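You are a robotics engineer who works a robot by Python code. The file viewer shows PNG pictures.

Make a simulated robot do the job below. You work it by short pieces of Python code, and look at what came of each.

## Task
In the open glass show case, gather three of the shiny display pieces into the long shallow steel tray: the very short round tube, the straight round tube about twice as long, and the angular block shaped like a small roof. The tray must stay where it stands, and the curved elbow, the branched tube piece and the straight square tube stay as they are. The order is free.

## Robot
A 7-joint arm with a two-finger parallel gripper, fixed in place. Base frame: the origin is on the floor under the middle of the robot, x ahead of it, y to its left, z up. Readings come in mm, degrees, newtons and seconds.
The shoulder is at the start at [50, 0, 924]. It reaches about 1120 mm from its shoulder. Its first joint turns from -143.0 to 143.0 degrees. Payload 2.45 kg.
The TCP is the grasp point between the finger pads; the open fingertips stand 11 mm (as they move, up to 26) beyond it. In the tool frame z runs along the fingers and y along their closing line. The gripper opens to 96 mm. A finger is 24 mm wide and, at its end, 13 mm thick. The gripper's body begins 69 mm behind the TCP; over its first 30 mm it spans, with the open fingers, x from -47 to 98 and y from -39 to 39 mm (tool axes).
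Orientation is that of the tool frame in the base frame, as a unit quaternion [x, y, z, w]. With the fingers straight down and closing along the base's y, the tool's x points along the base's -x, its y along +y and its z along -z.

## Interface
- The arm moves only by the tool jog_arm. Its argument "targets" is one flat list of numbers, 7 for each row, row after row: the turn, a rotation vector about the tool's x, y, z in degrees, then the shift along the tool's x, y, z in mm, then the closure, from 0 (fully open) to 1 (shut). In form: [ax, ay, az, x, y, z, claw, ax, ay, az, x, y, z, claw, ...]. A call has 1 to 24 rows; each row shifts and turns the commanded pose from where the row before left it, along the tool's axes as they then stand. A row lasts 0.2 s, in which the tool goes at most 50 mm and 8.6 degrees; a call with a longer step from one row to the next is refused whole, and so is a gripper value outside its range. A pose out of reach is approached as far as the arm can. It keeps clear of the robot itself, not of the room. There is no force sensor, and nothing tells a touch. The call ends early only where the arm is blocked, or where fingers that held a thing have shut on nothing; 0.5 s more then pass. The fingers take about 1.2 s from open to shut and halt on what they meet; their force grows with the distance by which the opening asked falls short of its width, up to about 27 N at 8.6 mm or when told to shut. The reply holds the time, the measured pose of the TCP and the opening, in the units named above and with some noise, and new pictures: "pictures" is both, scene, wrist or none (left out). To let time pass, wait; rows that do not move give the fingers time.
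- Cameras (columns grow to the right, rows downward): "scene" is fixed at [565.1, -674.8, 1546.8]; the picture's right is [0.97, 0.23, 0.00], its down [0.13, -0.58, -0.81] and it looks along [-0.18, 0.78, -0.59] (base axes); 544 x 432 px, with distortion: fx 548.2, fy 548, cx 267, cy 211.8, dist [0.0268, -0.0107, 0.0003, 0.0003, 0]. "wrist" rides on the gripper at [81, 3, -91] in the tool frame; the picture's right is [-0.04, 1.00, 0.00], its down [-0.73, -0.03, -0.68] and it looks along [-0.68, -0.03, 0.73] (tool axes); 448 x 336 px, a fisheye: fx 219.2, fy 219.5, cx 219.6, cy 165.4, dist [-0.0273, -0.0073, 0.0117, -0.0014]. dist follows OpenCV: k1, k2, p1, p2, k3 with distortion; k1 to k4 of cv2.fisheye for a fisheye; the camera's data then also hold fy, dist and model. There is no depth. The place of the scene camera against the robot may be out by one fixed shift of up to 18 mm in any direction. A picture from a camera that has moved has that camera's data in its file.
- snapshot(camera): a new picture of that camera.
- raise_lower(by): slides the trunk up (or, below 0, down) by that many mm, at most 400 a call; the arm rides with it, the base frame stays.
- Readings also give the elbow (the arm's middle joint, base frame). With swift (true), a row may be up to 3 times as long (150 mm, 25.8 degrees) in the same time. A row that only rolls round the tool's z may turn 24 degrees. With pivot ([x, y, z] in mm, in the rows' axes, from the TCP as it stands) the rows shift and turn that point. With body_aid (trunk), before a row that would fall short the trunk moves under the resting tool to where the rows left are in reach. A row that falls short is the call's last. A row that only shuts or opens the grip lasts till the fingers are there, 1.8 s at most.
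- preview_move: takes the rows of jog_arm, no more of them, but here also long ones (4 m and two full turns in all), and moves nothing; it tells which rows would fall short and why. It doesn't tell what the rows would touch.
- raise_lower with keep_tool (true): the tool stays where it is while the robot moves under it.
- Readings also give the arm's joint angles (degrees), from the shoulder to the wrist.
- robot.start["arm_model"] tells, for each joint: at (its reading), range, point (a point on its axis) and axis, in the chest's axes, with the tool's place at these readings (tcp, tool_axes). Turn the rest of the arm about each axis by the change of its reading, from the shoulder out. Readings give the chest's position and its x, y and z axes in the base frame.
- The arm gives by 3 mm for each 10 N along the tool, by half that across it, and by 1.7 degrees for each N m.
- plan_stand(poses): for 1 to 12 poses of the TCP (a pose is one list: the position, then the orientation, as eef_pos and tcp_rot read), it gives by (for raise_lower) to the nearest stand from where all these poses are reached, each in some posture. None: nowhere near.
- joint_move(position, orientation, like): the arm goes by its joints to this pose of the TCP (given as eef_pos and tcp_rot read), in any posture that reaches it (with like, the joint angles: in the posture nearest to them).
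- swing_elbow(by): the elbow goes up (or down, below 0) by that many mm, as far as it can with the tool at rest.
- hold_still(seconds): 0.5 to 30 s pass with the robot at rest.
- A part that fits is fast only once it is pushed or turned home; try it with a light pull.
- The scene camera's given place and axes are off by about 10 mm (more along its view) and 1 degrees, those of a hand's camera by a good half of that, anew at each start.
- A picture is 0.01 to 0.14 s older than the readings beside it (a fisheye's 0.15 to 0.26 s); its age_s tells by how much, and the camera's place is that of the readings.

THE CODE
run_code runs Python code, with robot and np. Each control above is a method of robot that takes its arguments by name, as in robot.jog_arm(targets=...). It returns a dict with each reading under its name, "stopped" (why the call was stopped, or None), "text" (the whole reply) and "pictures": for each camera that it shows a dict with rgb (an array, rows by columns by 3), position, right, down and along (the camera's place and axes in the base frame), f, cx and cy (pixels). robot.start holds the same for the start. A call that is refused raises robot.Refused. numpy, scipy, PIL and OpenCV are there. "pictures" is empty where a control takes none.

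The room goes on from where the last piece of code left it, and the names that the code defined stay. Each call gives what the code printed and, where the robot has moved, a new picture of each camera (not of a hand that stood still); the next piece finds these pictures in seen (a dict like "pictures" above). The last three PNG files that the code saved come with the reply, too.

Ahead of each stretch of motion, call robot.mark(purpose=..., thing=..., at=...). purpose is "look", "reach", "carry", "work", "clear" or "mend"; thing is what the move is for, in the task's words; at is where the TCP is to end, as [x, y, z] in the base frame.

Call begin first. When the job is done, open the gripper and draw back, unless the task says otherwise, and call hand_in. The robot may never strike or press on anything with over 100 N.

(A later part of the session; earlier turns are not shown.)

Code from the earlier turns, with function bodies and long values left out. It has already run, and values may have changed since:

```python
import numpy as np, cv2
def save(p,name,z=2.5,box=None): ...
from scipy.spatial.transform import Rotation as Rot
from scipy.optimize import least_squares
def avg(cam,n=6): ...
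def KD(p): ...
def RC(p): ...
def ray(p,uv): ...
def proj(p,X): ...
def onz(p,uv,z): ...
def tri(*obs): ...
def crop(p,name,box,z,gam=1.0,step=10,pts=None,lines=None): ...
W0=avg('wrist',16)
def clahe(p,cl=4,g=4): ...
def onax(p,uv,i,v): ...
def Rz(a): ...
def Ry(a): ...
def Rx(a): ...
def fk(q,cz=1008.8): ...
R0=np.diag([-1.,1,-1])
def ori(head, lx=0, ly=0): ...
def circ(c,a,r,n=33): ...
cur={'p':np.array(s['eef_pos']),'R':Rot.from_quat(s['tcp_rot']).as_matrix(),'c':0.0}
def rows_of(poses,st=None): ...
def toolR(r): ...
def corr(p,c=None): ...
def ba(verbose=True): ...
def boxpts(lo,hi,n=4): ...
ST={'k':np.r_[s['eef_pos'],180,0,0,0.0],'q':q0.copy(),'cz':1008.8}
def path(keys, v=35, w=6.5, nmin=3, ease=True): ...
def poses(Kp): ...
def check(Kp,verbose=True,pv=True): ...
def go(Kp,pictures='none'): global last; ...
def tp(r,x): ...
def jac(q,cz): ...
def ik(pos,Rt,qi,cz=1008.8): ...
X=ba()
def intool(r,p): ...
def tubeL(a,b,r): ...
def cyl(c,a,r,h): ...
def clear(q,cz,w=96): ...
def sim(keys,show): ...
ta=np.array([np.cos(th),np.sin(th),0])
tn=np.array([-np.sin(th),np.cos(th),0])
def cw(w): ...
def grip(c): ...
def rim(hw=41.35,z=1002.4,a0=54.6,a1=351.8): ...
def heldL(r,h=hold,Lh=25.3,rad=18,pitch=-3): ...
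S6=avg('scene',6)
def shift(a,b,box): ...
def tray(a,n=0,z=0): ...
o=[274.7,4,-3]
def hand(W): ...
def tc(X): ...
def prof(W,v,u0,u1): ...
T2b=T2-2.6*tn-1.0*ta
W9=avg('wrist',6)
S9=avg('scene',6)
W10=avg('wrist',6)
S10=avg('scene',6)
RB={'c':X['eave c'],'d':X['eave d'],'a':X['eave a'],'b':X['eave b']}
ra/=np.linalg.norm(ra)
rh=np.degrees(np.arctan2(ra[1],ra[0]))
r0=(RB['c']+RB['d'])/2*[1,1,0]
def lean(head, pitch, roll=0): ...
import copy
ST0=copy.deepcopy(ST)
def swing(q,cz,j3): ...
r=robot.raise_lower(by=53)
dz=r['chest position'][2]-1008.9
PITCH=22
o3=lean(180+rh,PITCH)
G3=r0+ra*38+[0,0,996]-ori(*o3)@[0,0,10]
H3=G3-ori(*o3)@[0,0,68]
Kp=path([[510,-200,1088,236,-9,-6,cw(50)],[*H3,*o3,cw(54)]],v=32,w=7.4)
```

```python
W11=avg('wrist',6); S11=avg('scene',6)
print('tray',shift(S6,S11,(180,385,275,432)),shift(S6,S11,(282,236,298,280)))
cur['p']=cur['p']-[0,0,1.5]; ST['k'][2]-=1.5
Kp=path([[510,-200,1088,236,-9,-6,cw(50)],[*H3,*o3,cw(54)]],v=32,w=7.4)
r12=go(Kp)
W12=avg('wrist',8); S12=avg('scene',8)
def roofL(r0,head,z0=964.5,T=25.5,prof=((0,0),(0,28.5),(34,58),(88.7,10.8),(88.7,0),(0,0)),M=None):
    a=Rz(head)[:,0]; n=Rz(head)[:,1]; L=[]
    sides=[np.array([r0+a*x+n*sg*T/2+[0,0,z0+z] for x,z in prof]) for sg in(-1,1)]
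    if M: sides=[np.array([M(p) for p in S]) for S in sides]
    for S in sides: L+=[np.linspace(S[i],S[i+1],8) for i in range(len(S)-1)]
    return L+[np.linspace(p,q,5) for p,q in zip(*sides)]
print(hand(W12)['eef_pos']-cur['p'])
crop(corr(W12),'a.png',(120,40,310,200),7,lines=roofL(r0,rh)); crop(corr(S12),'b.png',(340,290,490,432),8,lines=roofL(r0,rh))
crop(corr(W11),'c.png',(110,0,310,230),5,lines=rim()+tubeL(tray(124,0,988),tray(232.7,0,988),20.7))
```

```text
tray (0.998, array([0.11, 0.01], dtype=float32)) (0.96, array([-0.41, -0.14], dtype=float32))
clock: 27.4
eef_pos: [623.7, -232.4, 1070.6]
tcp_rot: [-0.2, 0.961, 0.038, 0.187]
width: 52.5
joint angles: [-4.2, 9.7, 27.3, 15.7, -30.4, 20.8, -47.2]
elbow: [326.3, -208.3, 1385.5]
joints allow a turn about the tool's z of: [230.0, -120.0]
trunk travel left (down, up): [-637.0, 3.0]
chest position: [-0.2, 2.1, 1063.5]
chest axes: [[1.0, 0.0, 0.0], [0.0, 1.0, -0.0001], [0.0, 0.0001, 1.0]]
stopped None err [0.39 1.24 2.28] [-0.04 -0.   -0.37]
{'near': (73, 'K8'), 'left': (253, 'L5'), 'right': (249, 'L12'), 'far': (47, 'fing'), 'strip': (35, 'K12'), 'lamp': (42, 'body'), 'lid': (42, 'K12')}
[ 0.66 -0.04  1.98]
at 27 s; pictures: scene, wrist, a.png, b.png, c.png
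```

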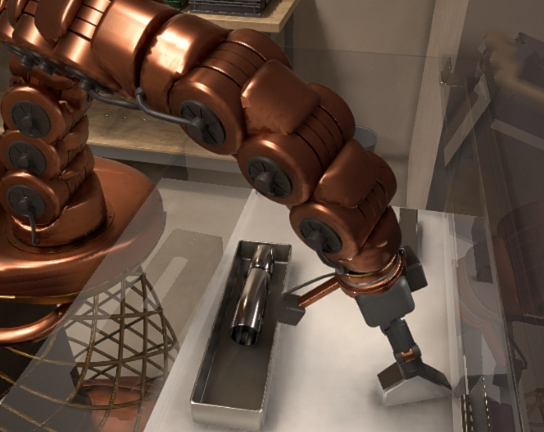

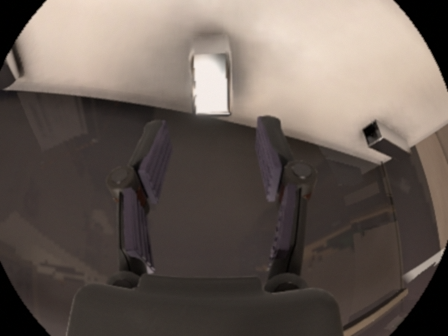

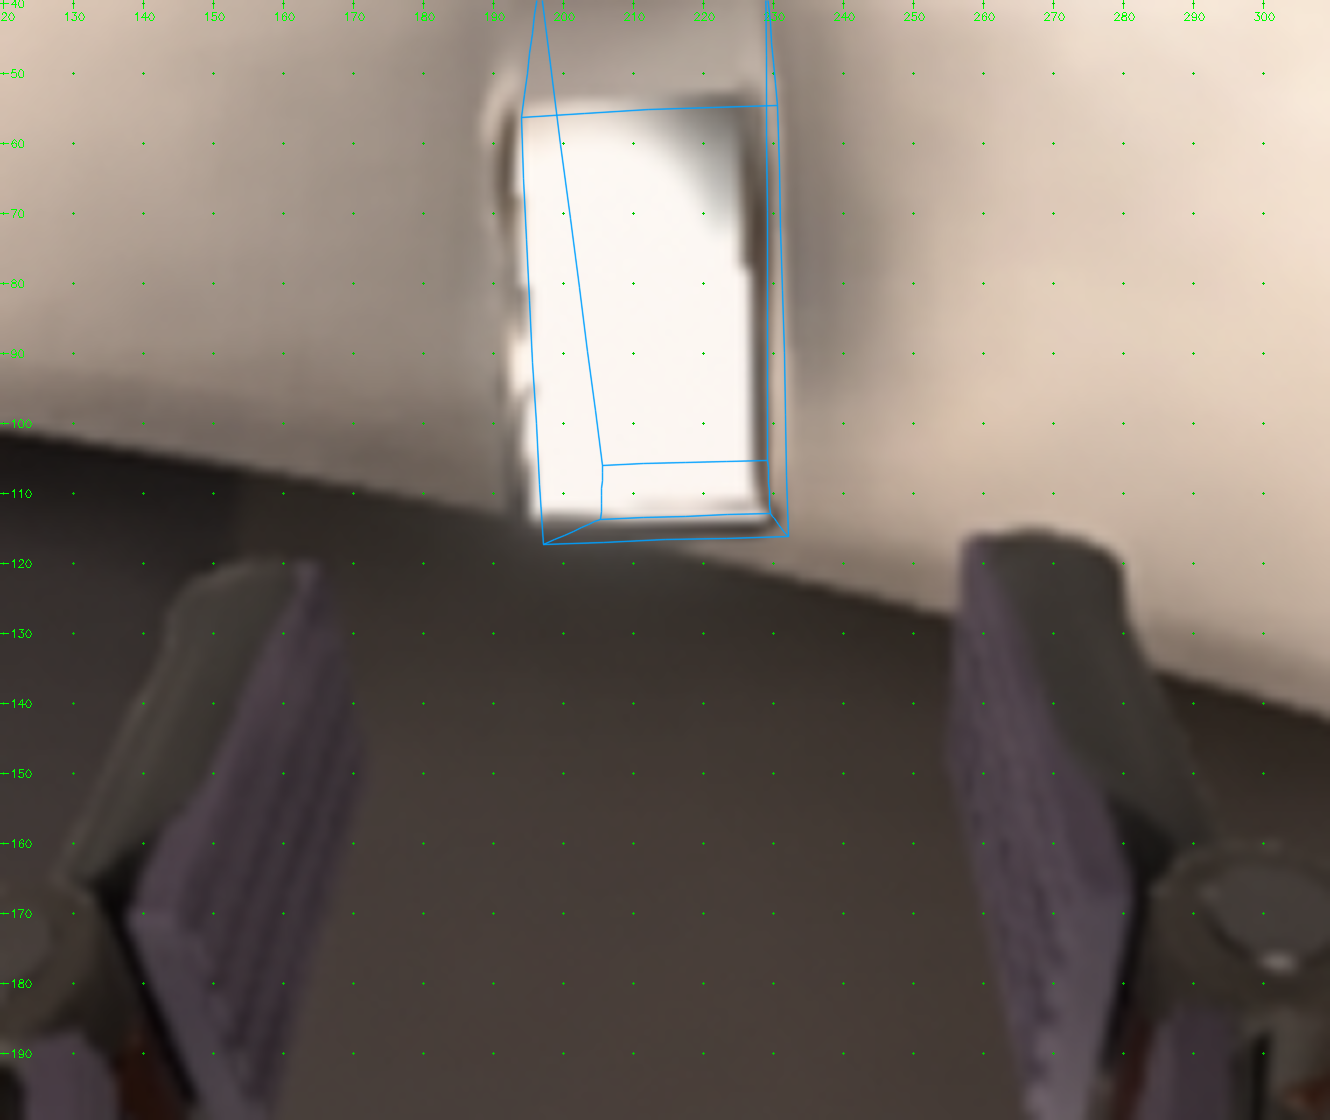

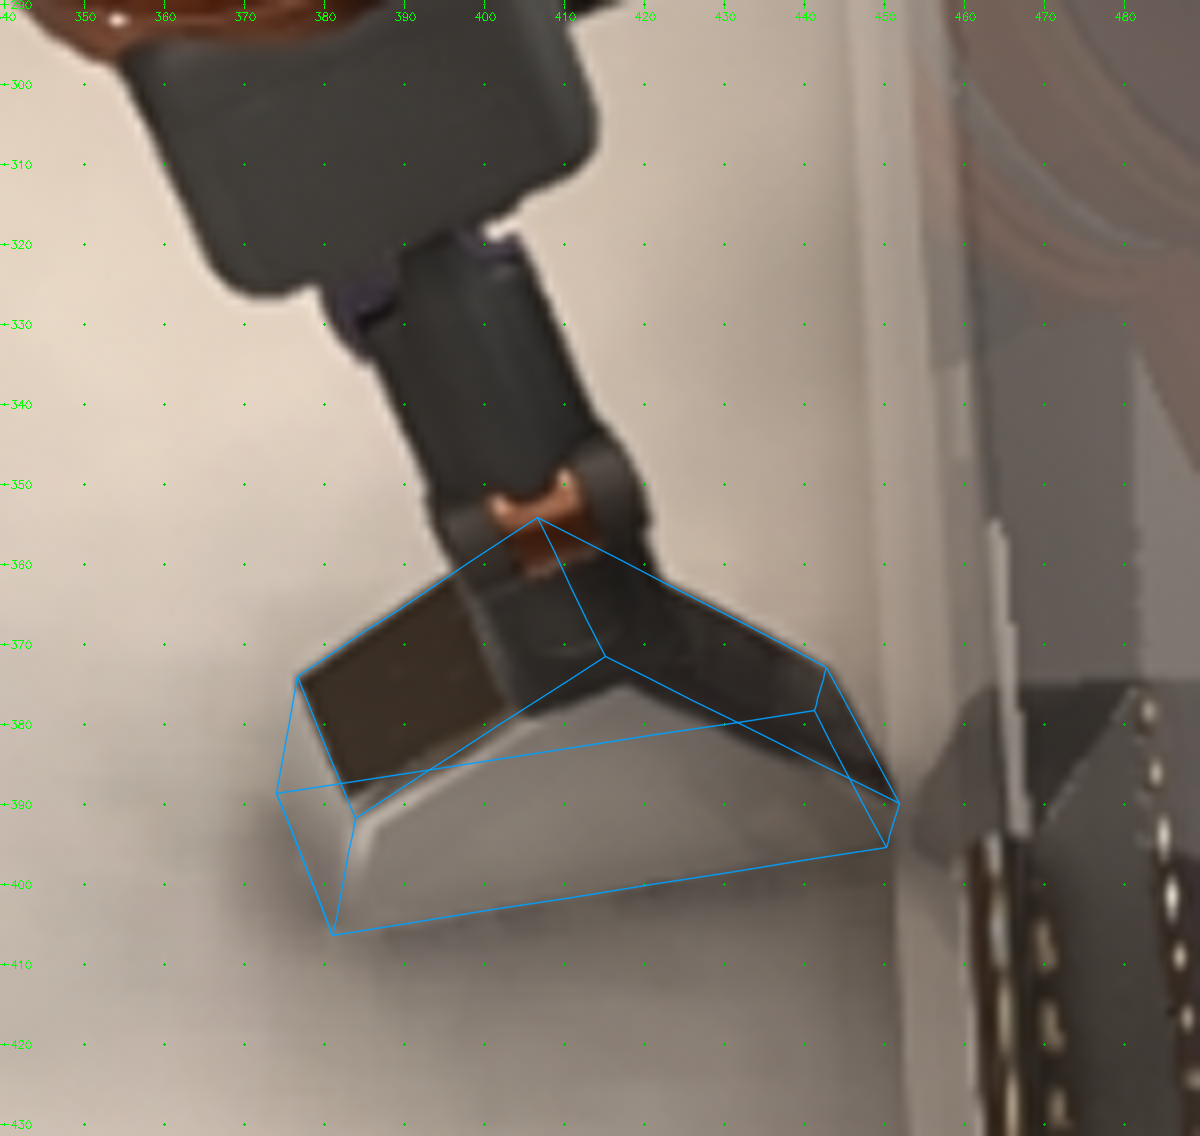

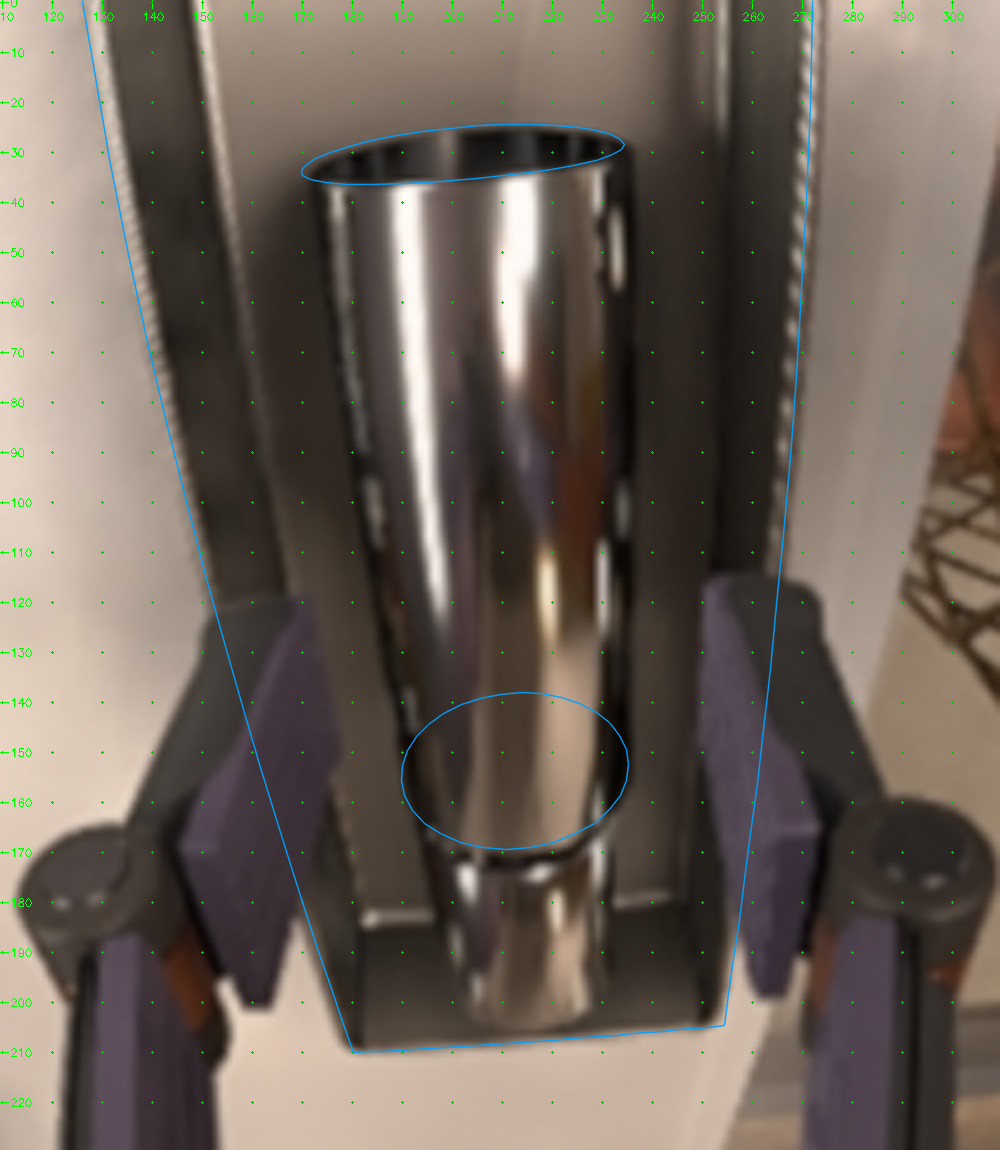

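```python
R3=ori(*o3); r0b=r0-1.3*R3[:,1]*[1,1,0]
G3=r0b+ra*40+[0,0,996.5]-R3@[0,0,4]-[0.5,0,1.5]; print(G3)
Kp=path([[*G3,*o3,cw(46)]],v=20); check(Kp)
ra_=go(Kp); Wa=avg('wrist',3)
assert ra_['stopped'] is None and np.linalg.norm(np.array(ra_['eef_pos'])-G3)<6
r13=go(grip(1.0))
W13=avg('wrist',6); S13=avg('scene',6)
crop(corr(Wa),'c.png',(90,40,330,260),5,lines=roofL(r0b,rh))
crop(corr(W13),'a.png',(90,40,330,260),5,lines=roofL(r0b,rh)); crop(corr(S13),'b.png',(340,290,490,432),8,lines=roofL(r0,rh))
```

```text
[ 650.65 -223.16  998.71]
[ 625.5 -232.8 1062.7  201.6  -20.4   -8.5    0.4] [ -4.  10.  28.  16. -30.  21. -47.] 0.0 [('strip', (37, 'K12')), ('lid', (44, 'K12'))]
[ 630.2 -231.  1050.7  201.6  -20.4   -8.5    0.5] [ -5.  10.  28.  16. -30.  20. -47.] 0.0 [('strip', (37, 'K12')), ('lid', (40, 'L12'))]
[ 637.  -228.4 1033.5  201.6  -20.4   -8.5    0.5] [ -5.  11.  28.  16. -30.  19. -48.] 0.0 [('strip', (31, 'L12')), ('far', (35, 'fing'))]
[ 643.7 -225.8 1016.4  201.6  -20.4   -8.5    0.5] [ -6.  12.  28.  16. -29.  19. -49.] 0.0 [('far', (29, 'fing')), ('strip', (29, 'L12'))]
[ 648.4 -224.  1004.4  201.6  -20.4   -8.5    0.5] [ -7.  12.  29.  15. -28.  18. -49.] 0.0 [('far', (24, 'fing')), ('near', (28, 'L8'))]
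[ 650.7 -223.2  998.7  201.6  -20.4   -8.5    0.5] [ -7.  13.  29.  15. -28.  18. -50.] 0.0 [('far', (22, 'fing')), ('near', (24, 'L8'))]
every row is in reach
clock: 29.3
eef_pos: [651.8, -222.7, 998.8]
tcp_rot: [-0.198, 0.961, 0.04, 0.187]
width: 45.0
joint angles: [-6.9, 12.7, 28.7, 15.3, -26.7, 18.4, -50.3]
elbow: [364.7, -203.1, 1336.9]
joints allow a turn about the tool's z of: [220.0, -120.0]
trunk travel left (down, up): [-637.0, 3.0]
chest position: [-0.2, 2.1, 1063.5]
chest axes: [[1.0, 0.0, 0.0], [0.0, 1.0, -0.0002], [0.0, 0.0002, 1.0]]
stopped None err [1.15 0.46 0.09] [-0.22 -0.06 -0.11]
{'near': (23, 'L8'), 'left': (219, 'L5'), 'right': (257, 'L11'), 'far': (21, 'fing'), 'strip': (32, 'L12'), 'lamp': (53, 'L12'), 'lid': (42, 'L12')}
clock: 30.2
eef_pos: [651.7, -222.4, 998.7]
tcp_rot: [-0.198, 0.961, 0.04, 0.187]
width: 29.9
joint angles: [-6.9, 12.7, 28.7, 15.3, -26.8, 18.3, -50.2]
elbow: [364.7, -203.1, 1336.9]
joints allow a turn about the tool's z of: [220.0, -120.0]
trunk travel left (down, up): [-637.0, 3.0]
chest position: [-0.2, 2.1, 1063.5]
chest axes: [[1.0, 0.0, 0.0], [0.0, 1.0, -0.0002], [0.0, 0.0002, 1.0]]
stopped None err [ 1.05  0.76 -0.01] [-0.22 -0.06 -0.11]
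{'near': (23, 'L8'), 'left': (219, 'L5'), 'right': (257, 'L11'), 'far': (21, 'body'), 'strip': (32, 'L12'), 'lamp': (53, 'L12'), 'lid': (42, 'L12')}
at 30 s; pictures: scene, wrist, c.png, a.png, b.png
```

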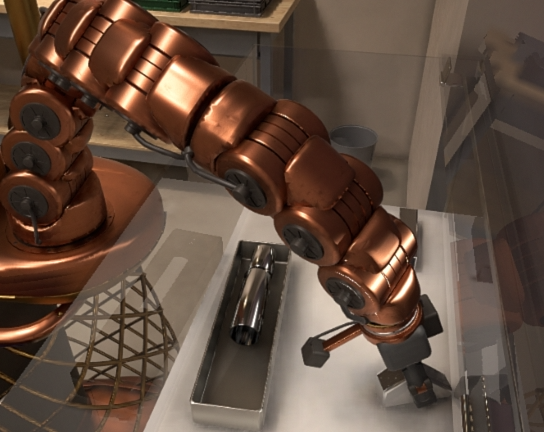

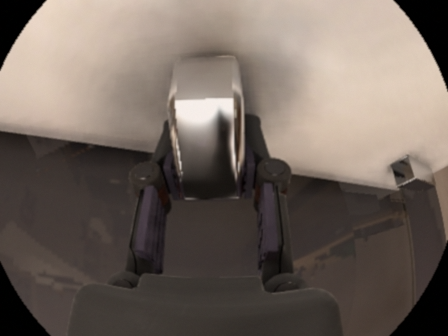

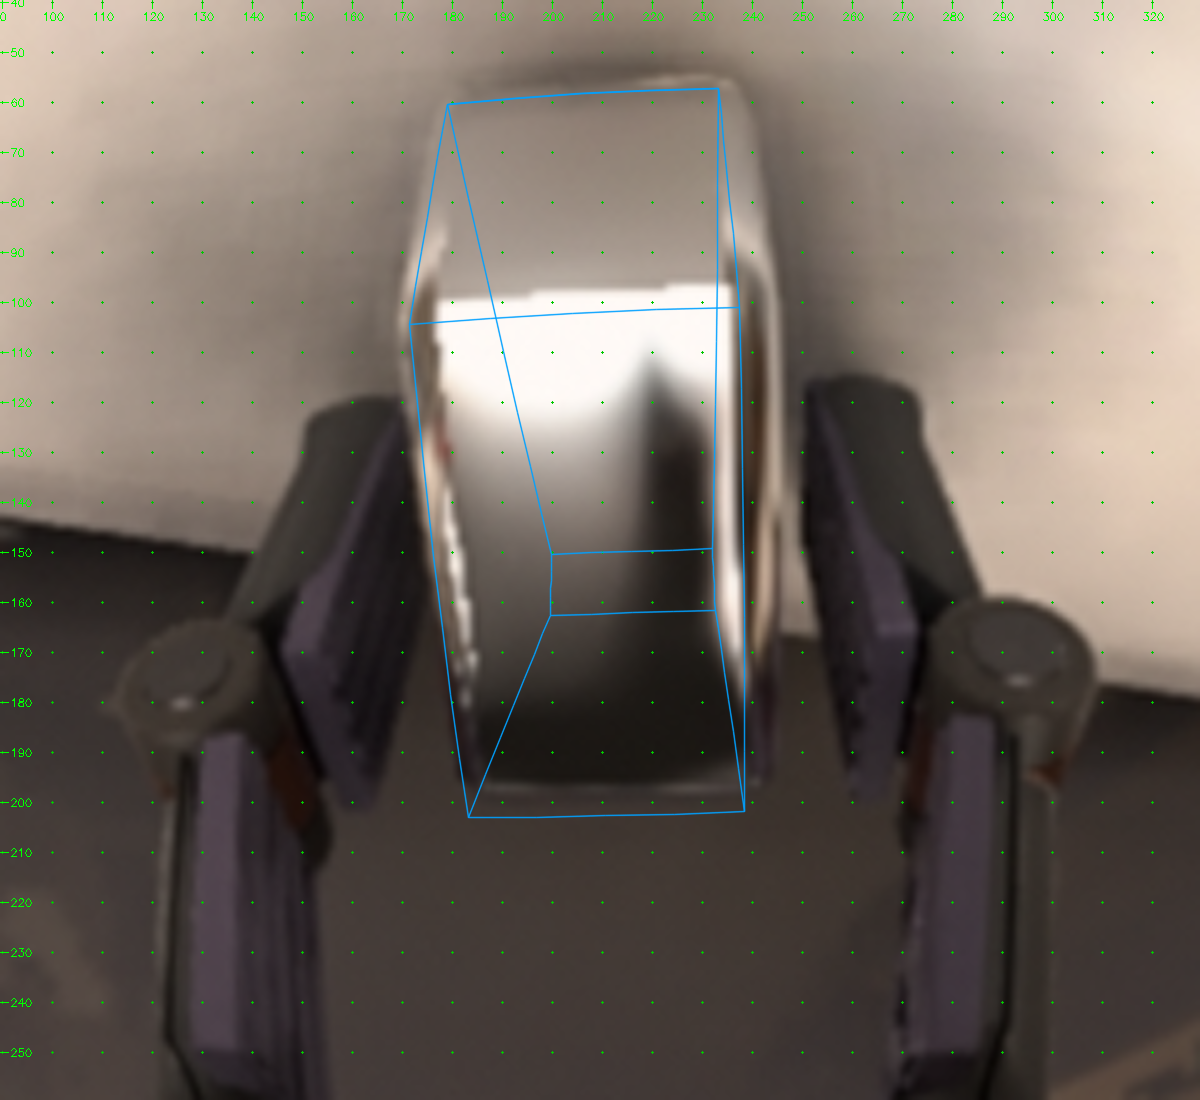

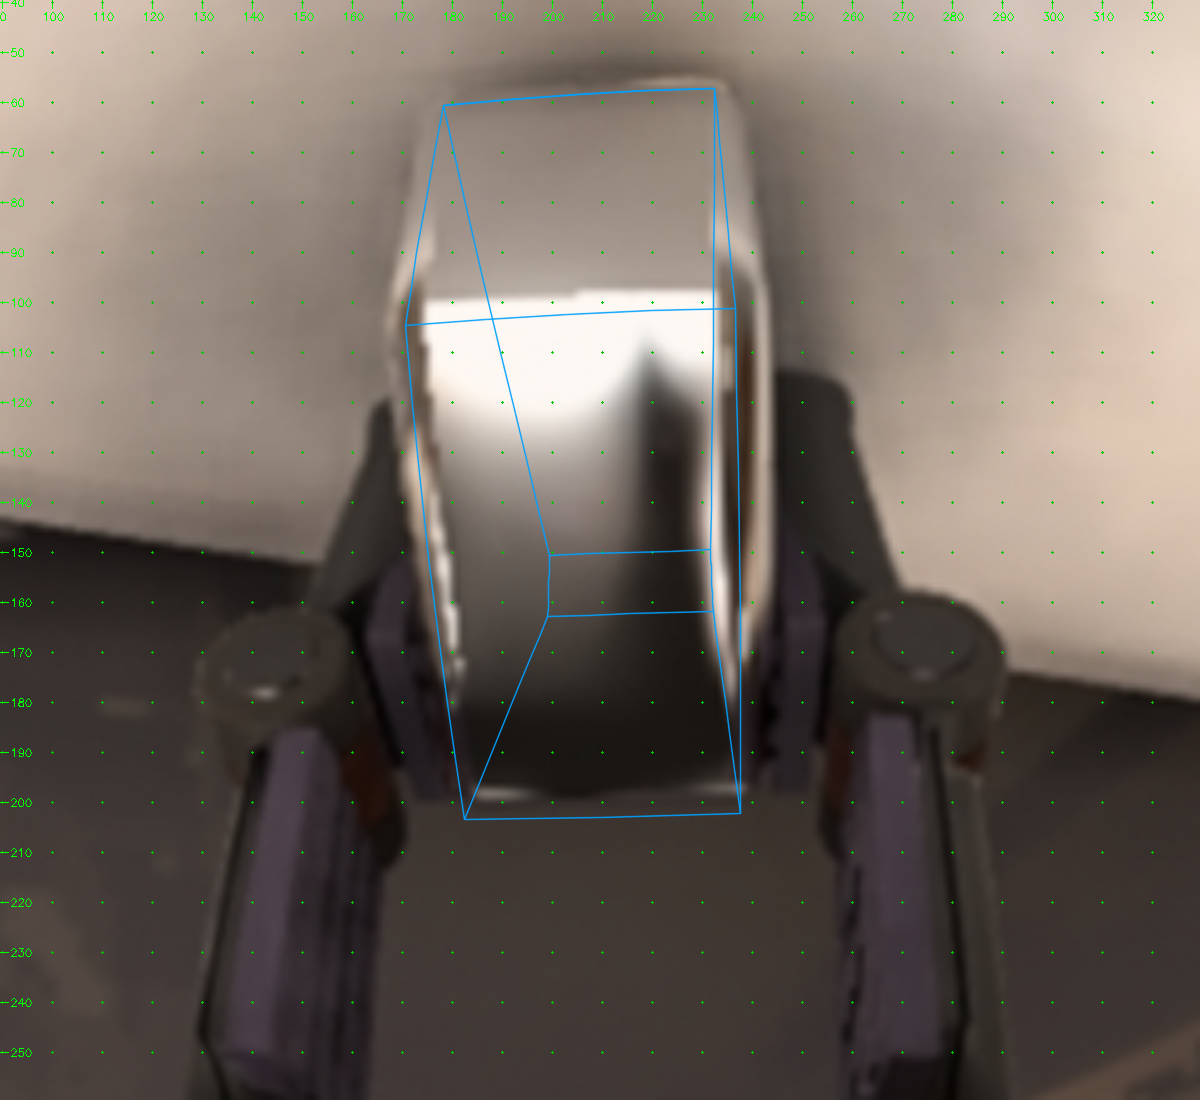

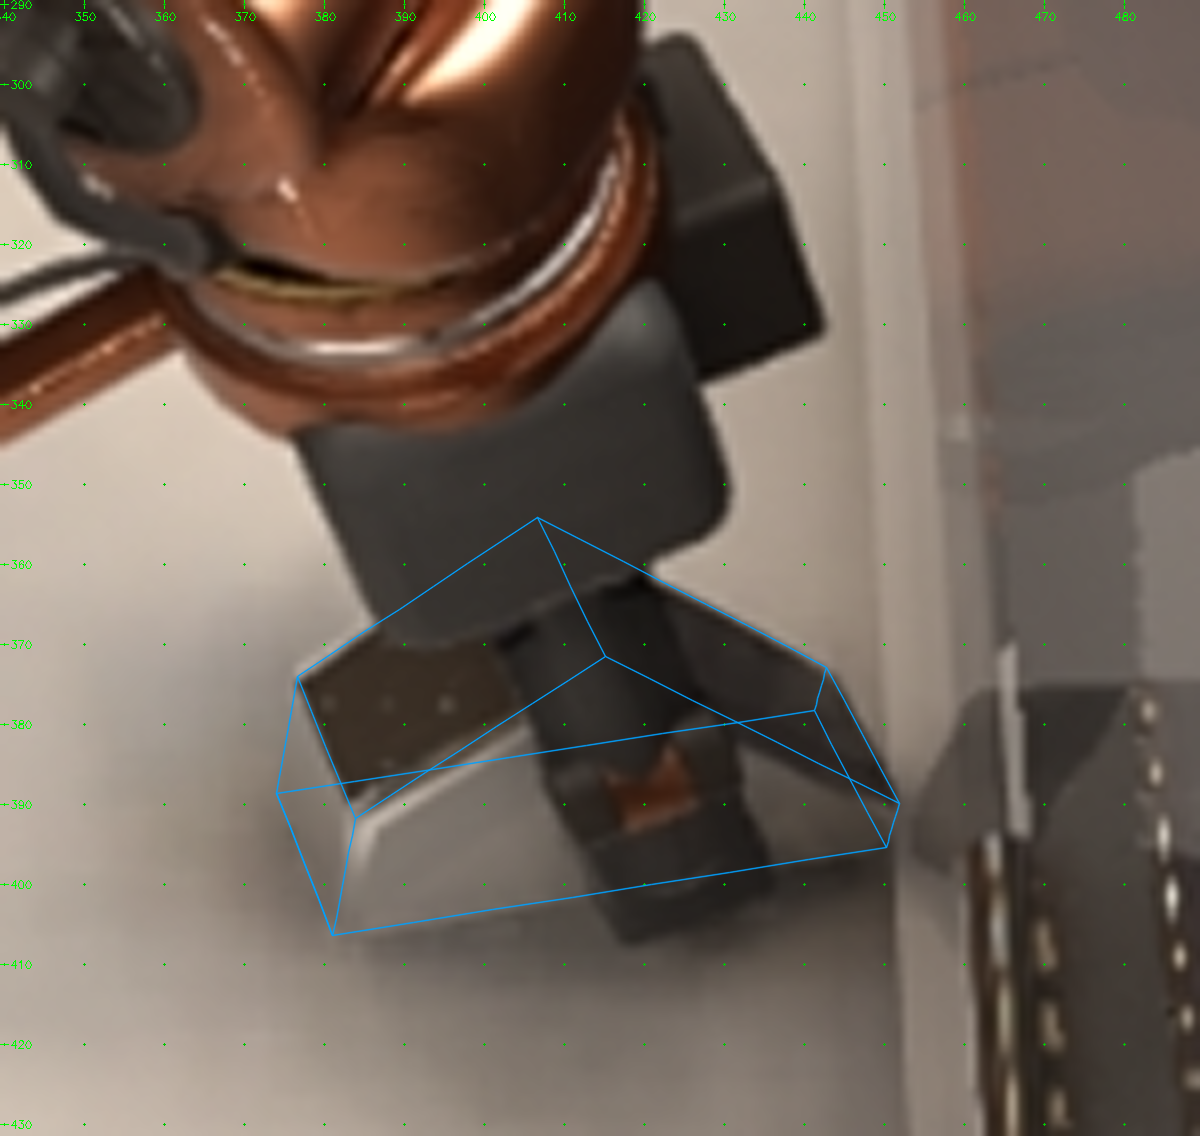

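```python
Wc=corr(W0)
for uv in((6,106),(0,97),(3,112),(0,106),(8,113),(12,118)):
    print(uv,[onz(Wc,uv,z).round().tolist() for z in(964,985,1005,1030,1050)])
for uv in((6,143),(18,141),(32,163)): print('elbow',onz(Wc,uv,985).round())
crop(W0,'a.png',(0,70,70,175),12,step=10)
h13=hand(W13); Rh=toolR(h13)
rb=r0b-ra*1.3+0.8*R3[:,1]*[1,1,0]
toT=lambda p:Rh.T@(p-h13['eef_pos'])
bc=toT(rb+ra*44.4+[0,0,964.5]); print(bc,h13['eef_pos']-cur['p'])
o4=lean(274.7,PITCH,3.5); T3=tray(291,-1.5,969)-ori(*o4)@bc; print(o4,T3)
Wt=intool(hand(W12),W12)
cam=np.array([Wt['position']+RC(Wt)@np.array([a,b,c]) for a in(-12.5,12.5) for b in(-12.5,12.5) for c in(-22,0)]); print(cam)
print((T3+cam@ori(*o4).T).round())
crop(corr(S12),'b.png',(260,250,380,350),9,pts=proj(corr(S12),np.array([tp(hand(W12),c) for c in cam])))
```

```text
(6, 106) [[463.0, -453.0, 964.0], [458.0, -420.0, 985.0], [452.0, -388.0, 1005.0], [446.0, -348.0, 1030.0], [440.0, -316.0, 1050.0]]
(0, 97) [[427.0, -465.0, 964.0], [423.0, -431.0, 985.0], [420.0, -399.0, 1005.0], [415.0, -358.0, 1030.0], [412.0, -326.0, 1050.0]]
(3, 112) [[478.0, -488.0, 964.0], [472.0, -453.0, 985.0], [466.0, -419.0, 1005.0], [458.0, -377.0, 1030.0], [452.0, -343.0, 1050.0]]
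(0, 106) [[455.0, -490.0, 964.0], [450.0, -454.0, 985.0], [445.0, -420.0, 1005.0], [439.0, -378.0, 1030.0], [434.0, -345.0, 1050.0]]
(8, 113) [[488.0, -460.0, 964.0], [481.0, -426.0, 985.0], [475.0, -394.0, 1005.0], [466.0, -354.0, 1030.0], [460.0, -321.0, 1050.0]]
(12, 118) [[509.0, -450.0, 964.0], [501.0, -417.0, 985.0], [494.0, -385.0, 1005.0], [484.0, -346.0, 1030.0], [476.0, -314.0, 1050.0]]
elbow [ 583. -539.  985.]
elbow [ 585. -452.  985.]
elbow [ 681. -445.  985.]
[ 8.79  0.29 33.08] [ 0.69  0.48 -0.25]
[np.float64(275.0476757169478), np.float64(5.3770732576629765), np.float64(-21.636017081467397)] [ 441.8  -259.91 1002.88]
[[ 105.59   -7.65 -100.16]
 [  90.65   -8.23  -84.01]
 [  87.25   -8.36 -117.14]
 [  72.32   -8.95 -101.  ]
 [ 104.61   17.33 -100.15]
 [  89.68   16.75  -84.  ]
 [  86.28   16.62 -117.13]
 [  71.35   16.03 -100.99]]
[[ 464. -394. 1056.]
 [ 462. -374. 1046.]
 [ 465. -383. 1078.]
 [ 463. -363. 1069.]
 [ 439. -395. 1058.]
 [ 437. -375. 1048.]
 [ 440. -384. 1080.]
 [ 438. -365. 1071.]]
at 30 s; pictures: a.png, b.png
```

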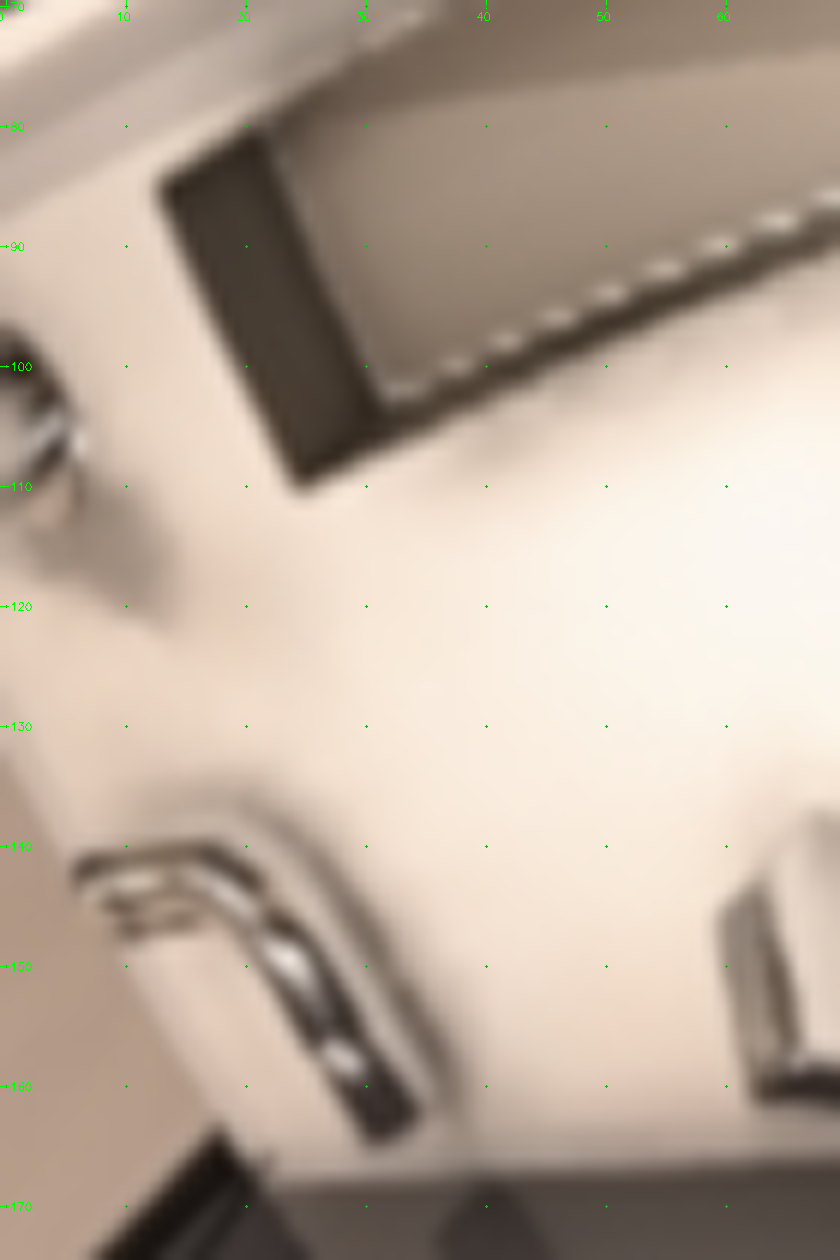

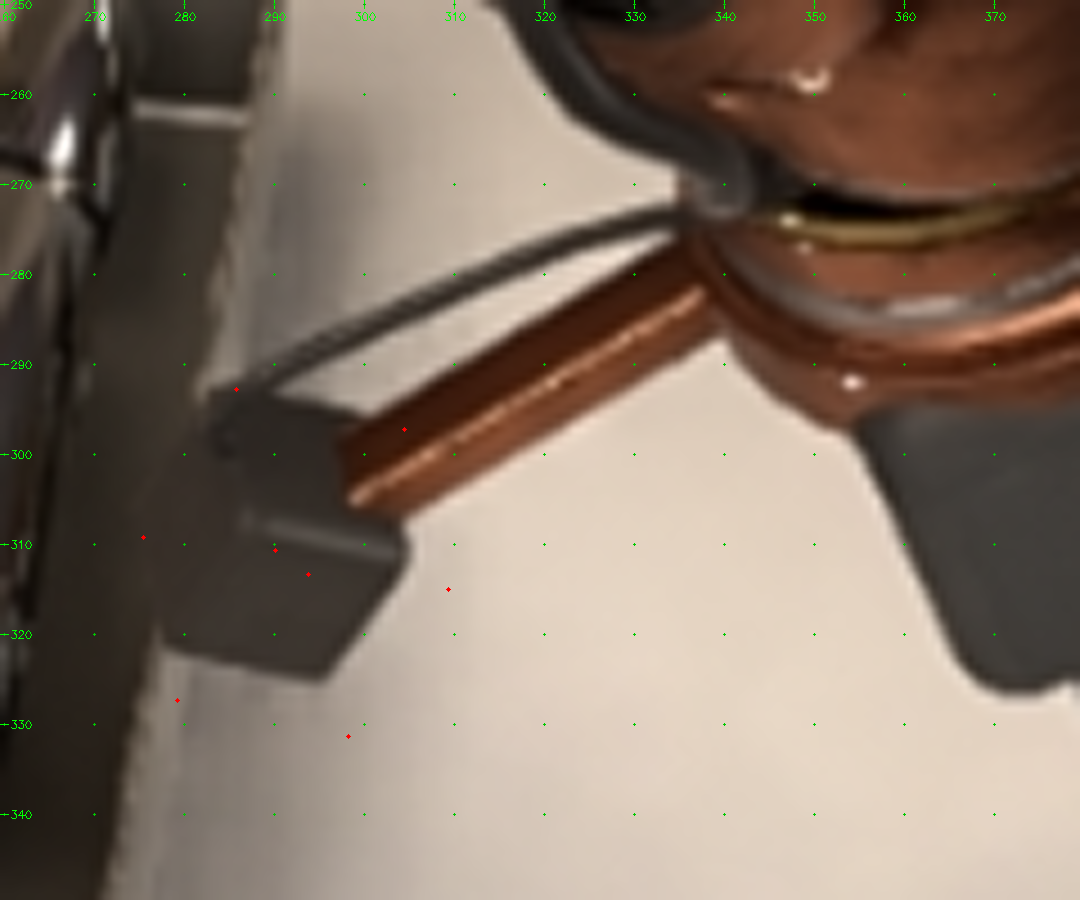

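```python
robot.mark(purpose='carry',thing='the angular block shaped like a small roof',at=T3.round().tolist())
U3=G3-R3@[0,0,48]
keys=[[*U3,*lean(180+rh+2,PITCH),1],[535,-252,1080,*lean(240,PITCH,1.5),1],[T3[0],T3[1],1056,*o4,1]]
Kp=path(keys,v=26,w=6); check(Kp); sim(keys+[[*T3,*o4,.7]],'down')
```

```text
[ 648.5 -224.3 1006.9  201.7  -20.4   -8.5    1. ] [ -6.  12.  28.  15. -28.  19. -50.] 0.0 [('far', (25, 'body')), ('near', (30, 'L8'))]
[ 643.5 -226.6 1024.1  202.2  -20.3   -8.7    1. ] [ -6.  12.  28.  15. -28.  19. -50.] 0.0 [('strip', (26, 'L12')), ('far', (30, 'body'))]
[ 631.2 -231.2 1045.9  204.   -20.    -9.3    1. ] [ -5.  11.  28.  15. -29.  20. -51.] 0.0 [('strip', (34, 'L12')), ('lid', (38, 'L12'))]
[ 612.2 -236.7 1059.   209.   -18.8  -11.3    1. ] [ -5.  10.  29.  15. -29.  22. -58.] 0.0 [('strip', (46, 'K12')), ('lid', (51, 'L12'))]
[ 596.3 -240.6 1066.6  214.4  -17.3  -13.3    1. ] [ -5.  10.  29.  14. -29.  24. -64.] 0.0 [('strip', (53, 'body')), ('lamp', (60, 'body'))]
[ 581.7 -243.9 1071.9  219.9  -15.8  -15.2    1. ] [ -5.   9.  30.  14. -29.  25. -71.] 0.0 [('strip', (54, 'body')), ('lid', (65, 'body'))]
[ 567.5 -246.8 1075.8  225.3  -14.2  -16.9    1. ] [ -5.   9.  30.  13. -29.  26. -78.] 0.0 [('strip', (58, 'body')), ('lid', (68, 'body'))]
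[ 553.4 -249.3 1078.5  230.9  -12.5  -18.4    1. ] [ -4.   9.  31.  13. -29.  28. -84.] 0.0 [('strip', (65, 'body')), ('near', (72, 'L10'))]
[ 539.  -251.5 1079.9  236.4  -10.7  -19.5    1. ] [ -4.   9.  31.  13. -30.  29. -90.] 0.0 [('near', (72, 'L10')), ('strip', (74, 'body'))]
[ 524.  -253.3 1079.8  242.1   -8.7  -20.     1. ] [ -3.   9.  31.  13. -31.  29. -95.] 0.0 [('near', (71, 'L11')), ('strip', (86, 'body'))]
[ 509.4 -255.  1078.8  247.6   -6.7  -20.5    1. ] [  -2.    8.   31.   13.  -32.   30. -100.] 0.0 [('near', (67, 'L11')), ('strip', (97, 'body'))]
[ 495.2 -256.6 1076.9  253.2   -4.5  -20.9    1. ] [  -1.    8.   31.   13.  -33.   31. -105.] 0.0 [('near', (63, 'L11')), ('strip', (110, 'body'))]
[ 481.3 -257.9 1073.8  258.6   -2.2  -21.2    1. ] [  -1.    8.   31.   14.  -34.   31. -110.] 0.0 [('near', (59, 'L11')), ('strip', (117, 'L12'))]
[ 467.9 -259.  1069.4  264.1    0.2  -21.4    1. ] [  -0.    8.   31.   14.  -35.   32. -115.] 0.0 [('near', (54, 'L11')), ('strip', (122, 'L12'))]
[ 454.8 -259.7 1063.6  269.5    2.7  -21.6    1. ] [   1.    8.   31.   14.  -36.   32. -119.] 0.0 [('near', (49, 'L11')), ('strip', (126, 'L12'))]
[ 445.9 -259.9 1058.6  273.3    4.5  -21.6    1. ] [   1.    8.   31.   14.  -37.   32. -122.] 0.0 [('near', (45, 'L11')), ('strip', (129, 'L12'))]
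[ 441.8 -259.9 1056.   275.     5.4  -21.6    1. ] [   1.    8.   31.   14.  -37.   32. -124.] 0.0 [('near', (41, 'body')), ('strip', (130, 'L12'))]
every row is in reach
down [   3.   10.   33.   16.  -39.   30. -125.] 0.0 end (15, 'near', 'L10') worst (15, 'near', 'L10', [442.0, -260.0, 1003.0])
at 30 s; pictures: scene, wrist
```

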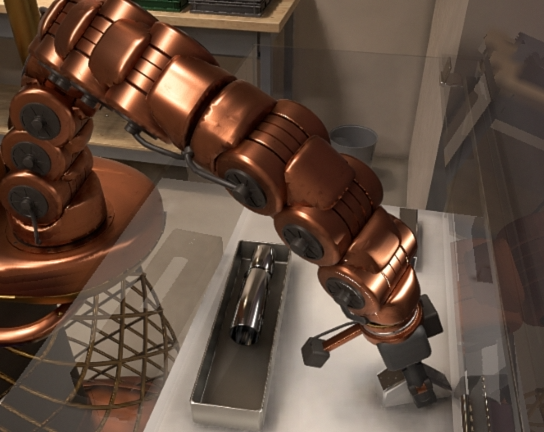

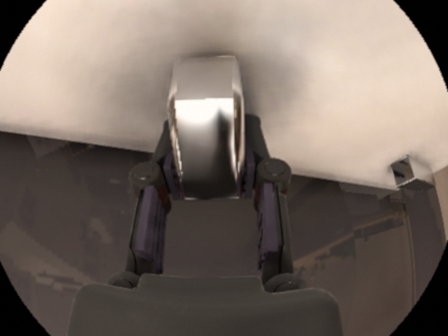

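```python
o4=lean(274.7,PITCH,4.2); T3=tray(291,-1.5,969)-ori(*o4)@bc
keys=[[*U3,*lean(180+rh+2,PITCH),1],[535,-252,1080,*lean(240,PITCH,1.8),1],[T3[0],T3[1],1056,*o4,1]]
r14=go(path(keys,v=26,w=6))
W14=avg('wrist',6); S14=avg('scene',6); h14=hand(W14)
print(h14['eef_pos']-cur['p'])
BL=lambda h:roofL(rb,rh,M=lambda p:tp(h,toT(p)))
for x in(0,88.7): print(x,tc(tp(h14,toT(rb+ra*x+[0,0,964.5]))))
crop(corr(W14),'a.png',(90,0,330,290),4,lines=BL(h14)+rim()); crop(corr(S14),'b.png',(150,290,310,432),7,lines=BL(h14),gam=0.7)
crop(corr(S14),'c.png',(0,60,340,432),3,lines=[np.linspace([365,165,1250],[365,-480,1250],20)],gam=0.7,step=20)
```

```text
clock: 34.1
eef_pos: [445.1, -258.4, 1055.3]
tcp_rot: [0.718, -0.669, -0.164, -0.1]
width: 29.9
joint angles: [2.4, 8.9, 29.9, 14.6, -35.8, 32.4, -123.9]
elbow: [276.9, -260.4, 1376.1]
joints allow a turn about the tool's z of: [310.0, -40.0]
trunk travel left (down, up): [-637.0, 3.0]
chest position: [-0.2, 2.1, 1063.4]
chest axes: [[1.0, 0.0, 0.0], [0.0, 1.0, -0.0001], [0.0, 0.0001, 1.0]]
stopped None err [ 2.88  1.48 -0.7 ] [-0.21  0.27 -0.11]
{'near': (44, 'body'), 'left': (282, 'L5'), 'right': (166, 'body'), 'far': (193, 'L12'), 'strip': (125, 'L12'), 'lamp': (163, 'L12'), 'lid': (128, 'L12')}
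[ 1.09  2.51 -1.  ]
0 [ 333.1   -0.3 1021.3]
88.7 [ 244.4   -0.3 1021. ]
at 34 s; pictures: scene, wrist, a.png, b.png, c.png
```

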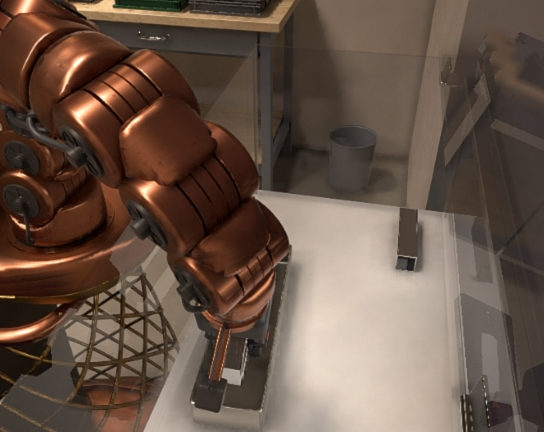

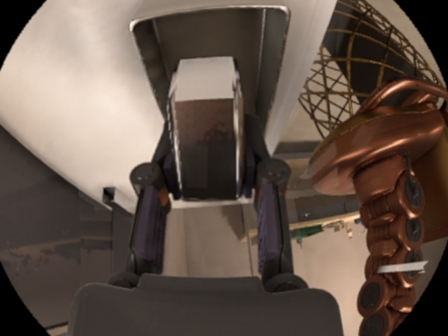

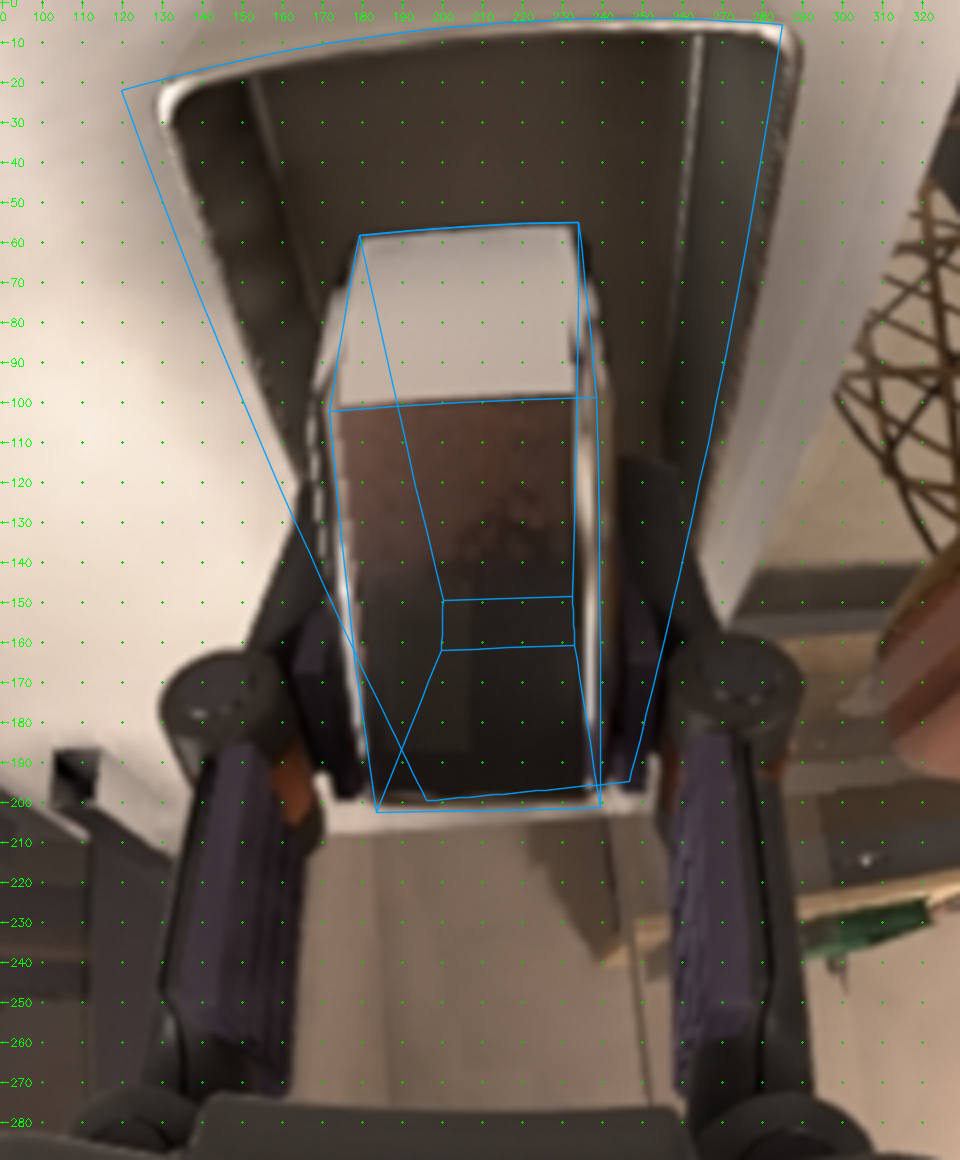

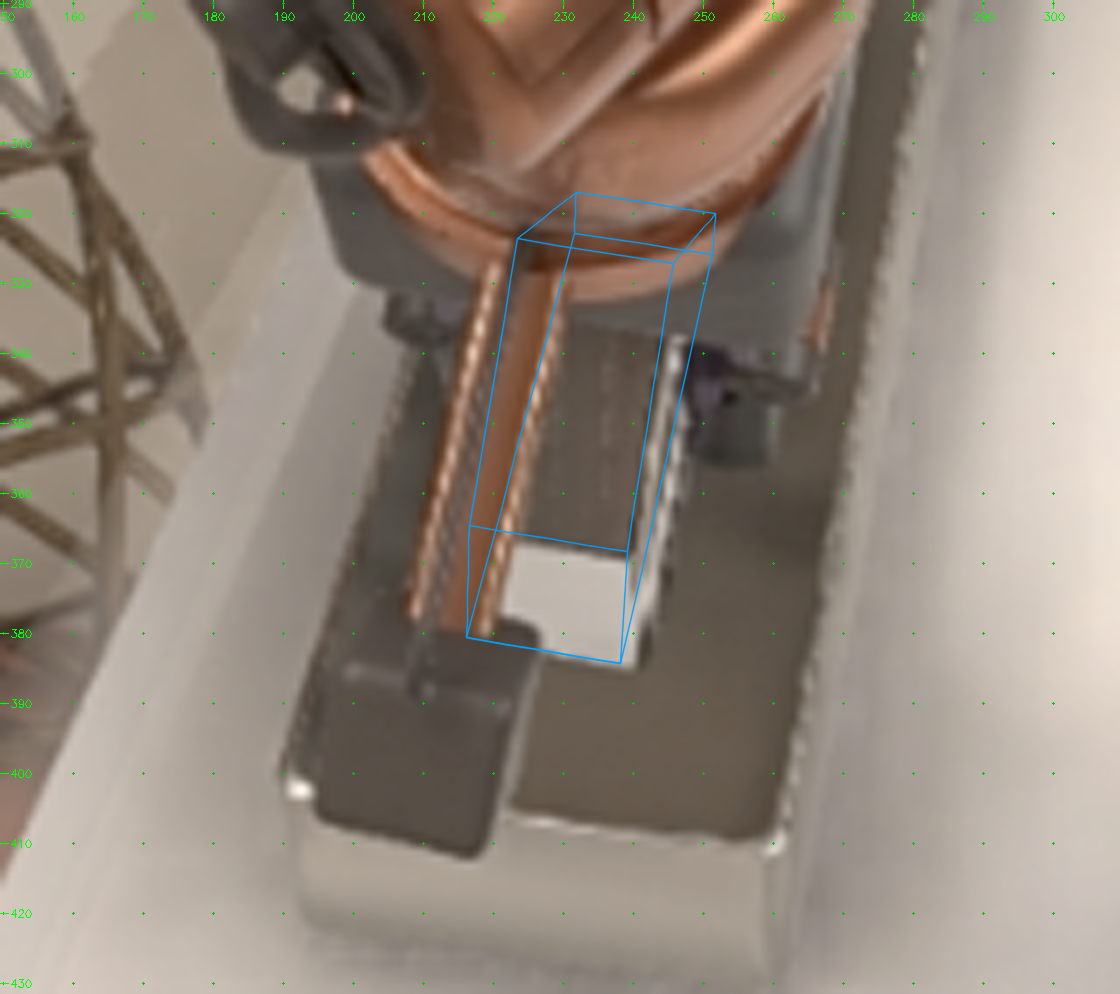

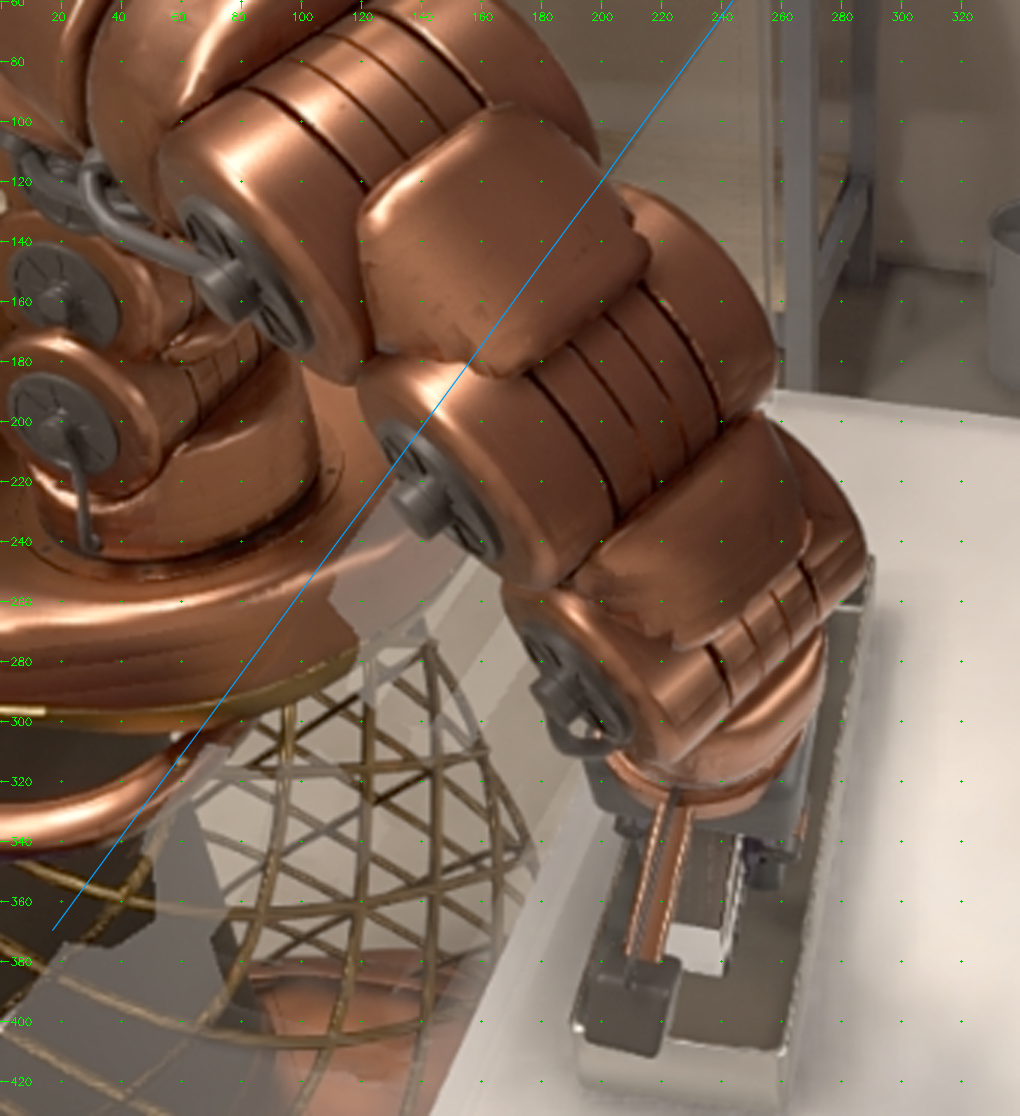

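```python
T3b=T3-2.0*tn+1.3*ta; T3b[2]=1002.6
Kp=path([[T3b[0],T3b[1],1032,*o4,1],[*T3b,*o4,1]],v=13); check(Kp[-2:])
r15=go(Kp)
W15=avg('wrist',6); S15=avg('scene',6); h15=hand(W15)
print(h15['eef_pos']-cur['p'])
for x in(0,88.7): print(x,tc(tp(h15,toT(rb+ra*x+[0,0,964.5]))))
crop(corr(W15),'a.png',(60,0,360,290),4,lines=BL(h15)+rim(),gam=0.7); crop(corr(S15),'b.png',(0,100,340,432),3,lines=[np.linspace([365,165,1250],[365,-480,1250],20)],gam=0.7,step=20)
```

```text
[ 440.3 -261.3 1006.1  275.     6.1  -21.6    1. ] [   4.   10.   32.   16.  -37.   30. -125.] 0.0 [('near', (19, 'K10')), ('strip', (134, 'L12'))]
[ 440.3 -261.3 1002.6  275.     6.1  -21.6    1. ] [   4.   10.   32.   16.  -37.   30. -125.] 0.0 [('near', (16, 'L10')), ('strip', (135, 'L12'))]
every row is in reach
clock: 36.0
eef_pos: [442.0, -261.8, 1003.9]
tcp_rot: [0.718, -0.668, -0.166, -0.104]
width: 29.9
joint angles: [7.8, 10.6, 28.9, 16.5, -32.8, 29.5, -125.5]
elbow: [283.3, -271.3, 1351.2]
joints allow a turn about the tool's z of: [310.0, -40.0]
trunk travel left (down, up): [-637.0, 3.0]
chest position: [-1.0, -0.0, 1059.5]
chest axes: [[1.0, 0.0, 0.0], [0.0, 1.0, -0.0001], [0.0, 0.0001, 1.0]]
stopped None err [ 1.67 -0.46  1.3 ] [-0.05 -0.21 -0.25]
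{'near': (19, 'L10'), 'left': (277, 'L5'), 'right': (162, 'body'), 'far': (194, 'L12'), 'strip': (132, 'L12'), 'lamp': (164, 'L12'), 'lid': (138, 'L12')}
[2.25 0.95 1.06]
0 [336.   -1.1 969.8]
88.7 [247.3  -1.2 969.8]
at 36 s; pictures: scene, wrist, a.png, b.png
```

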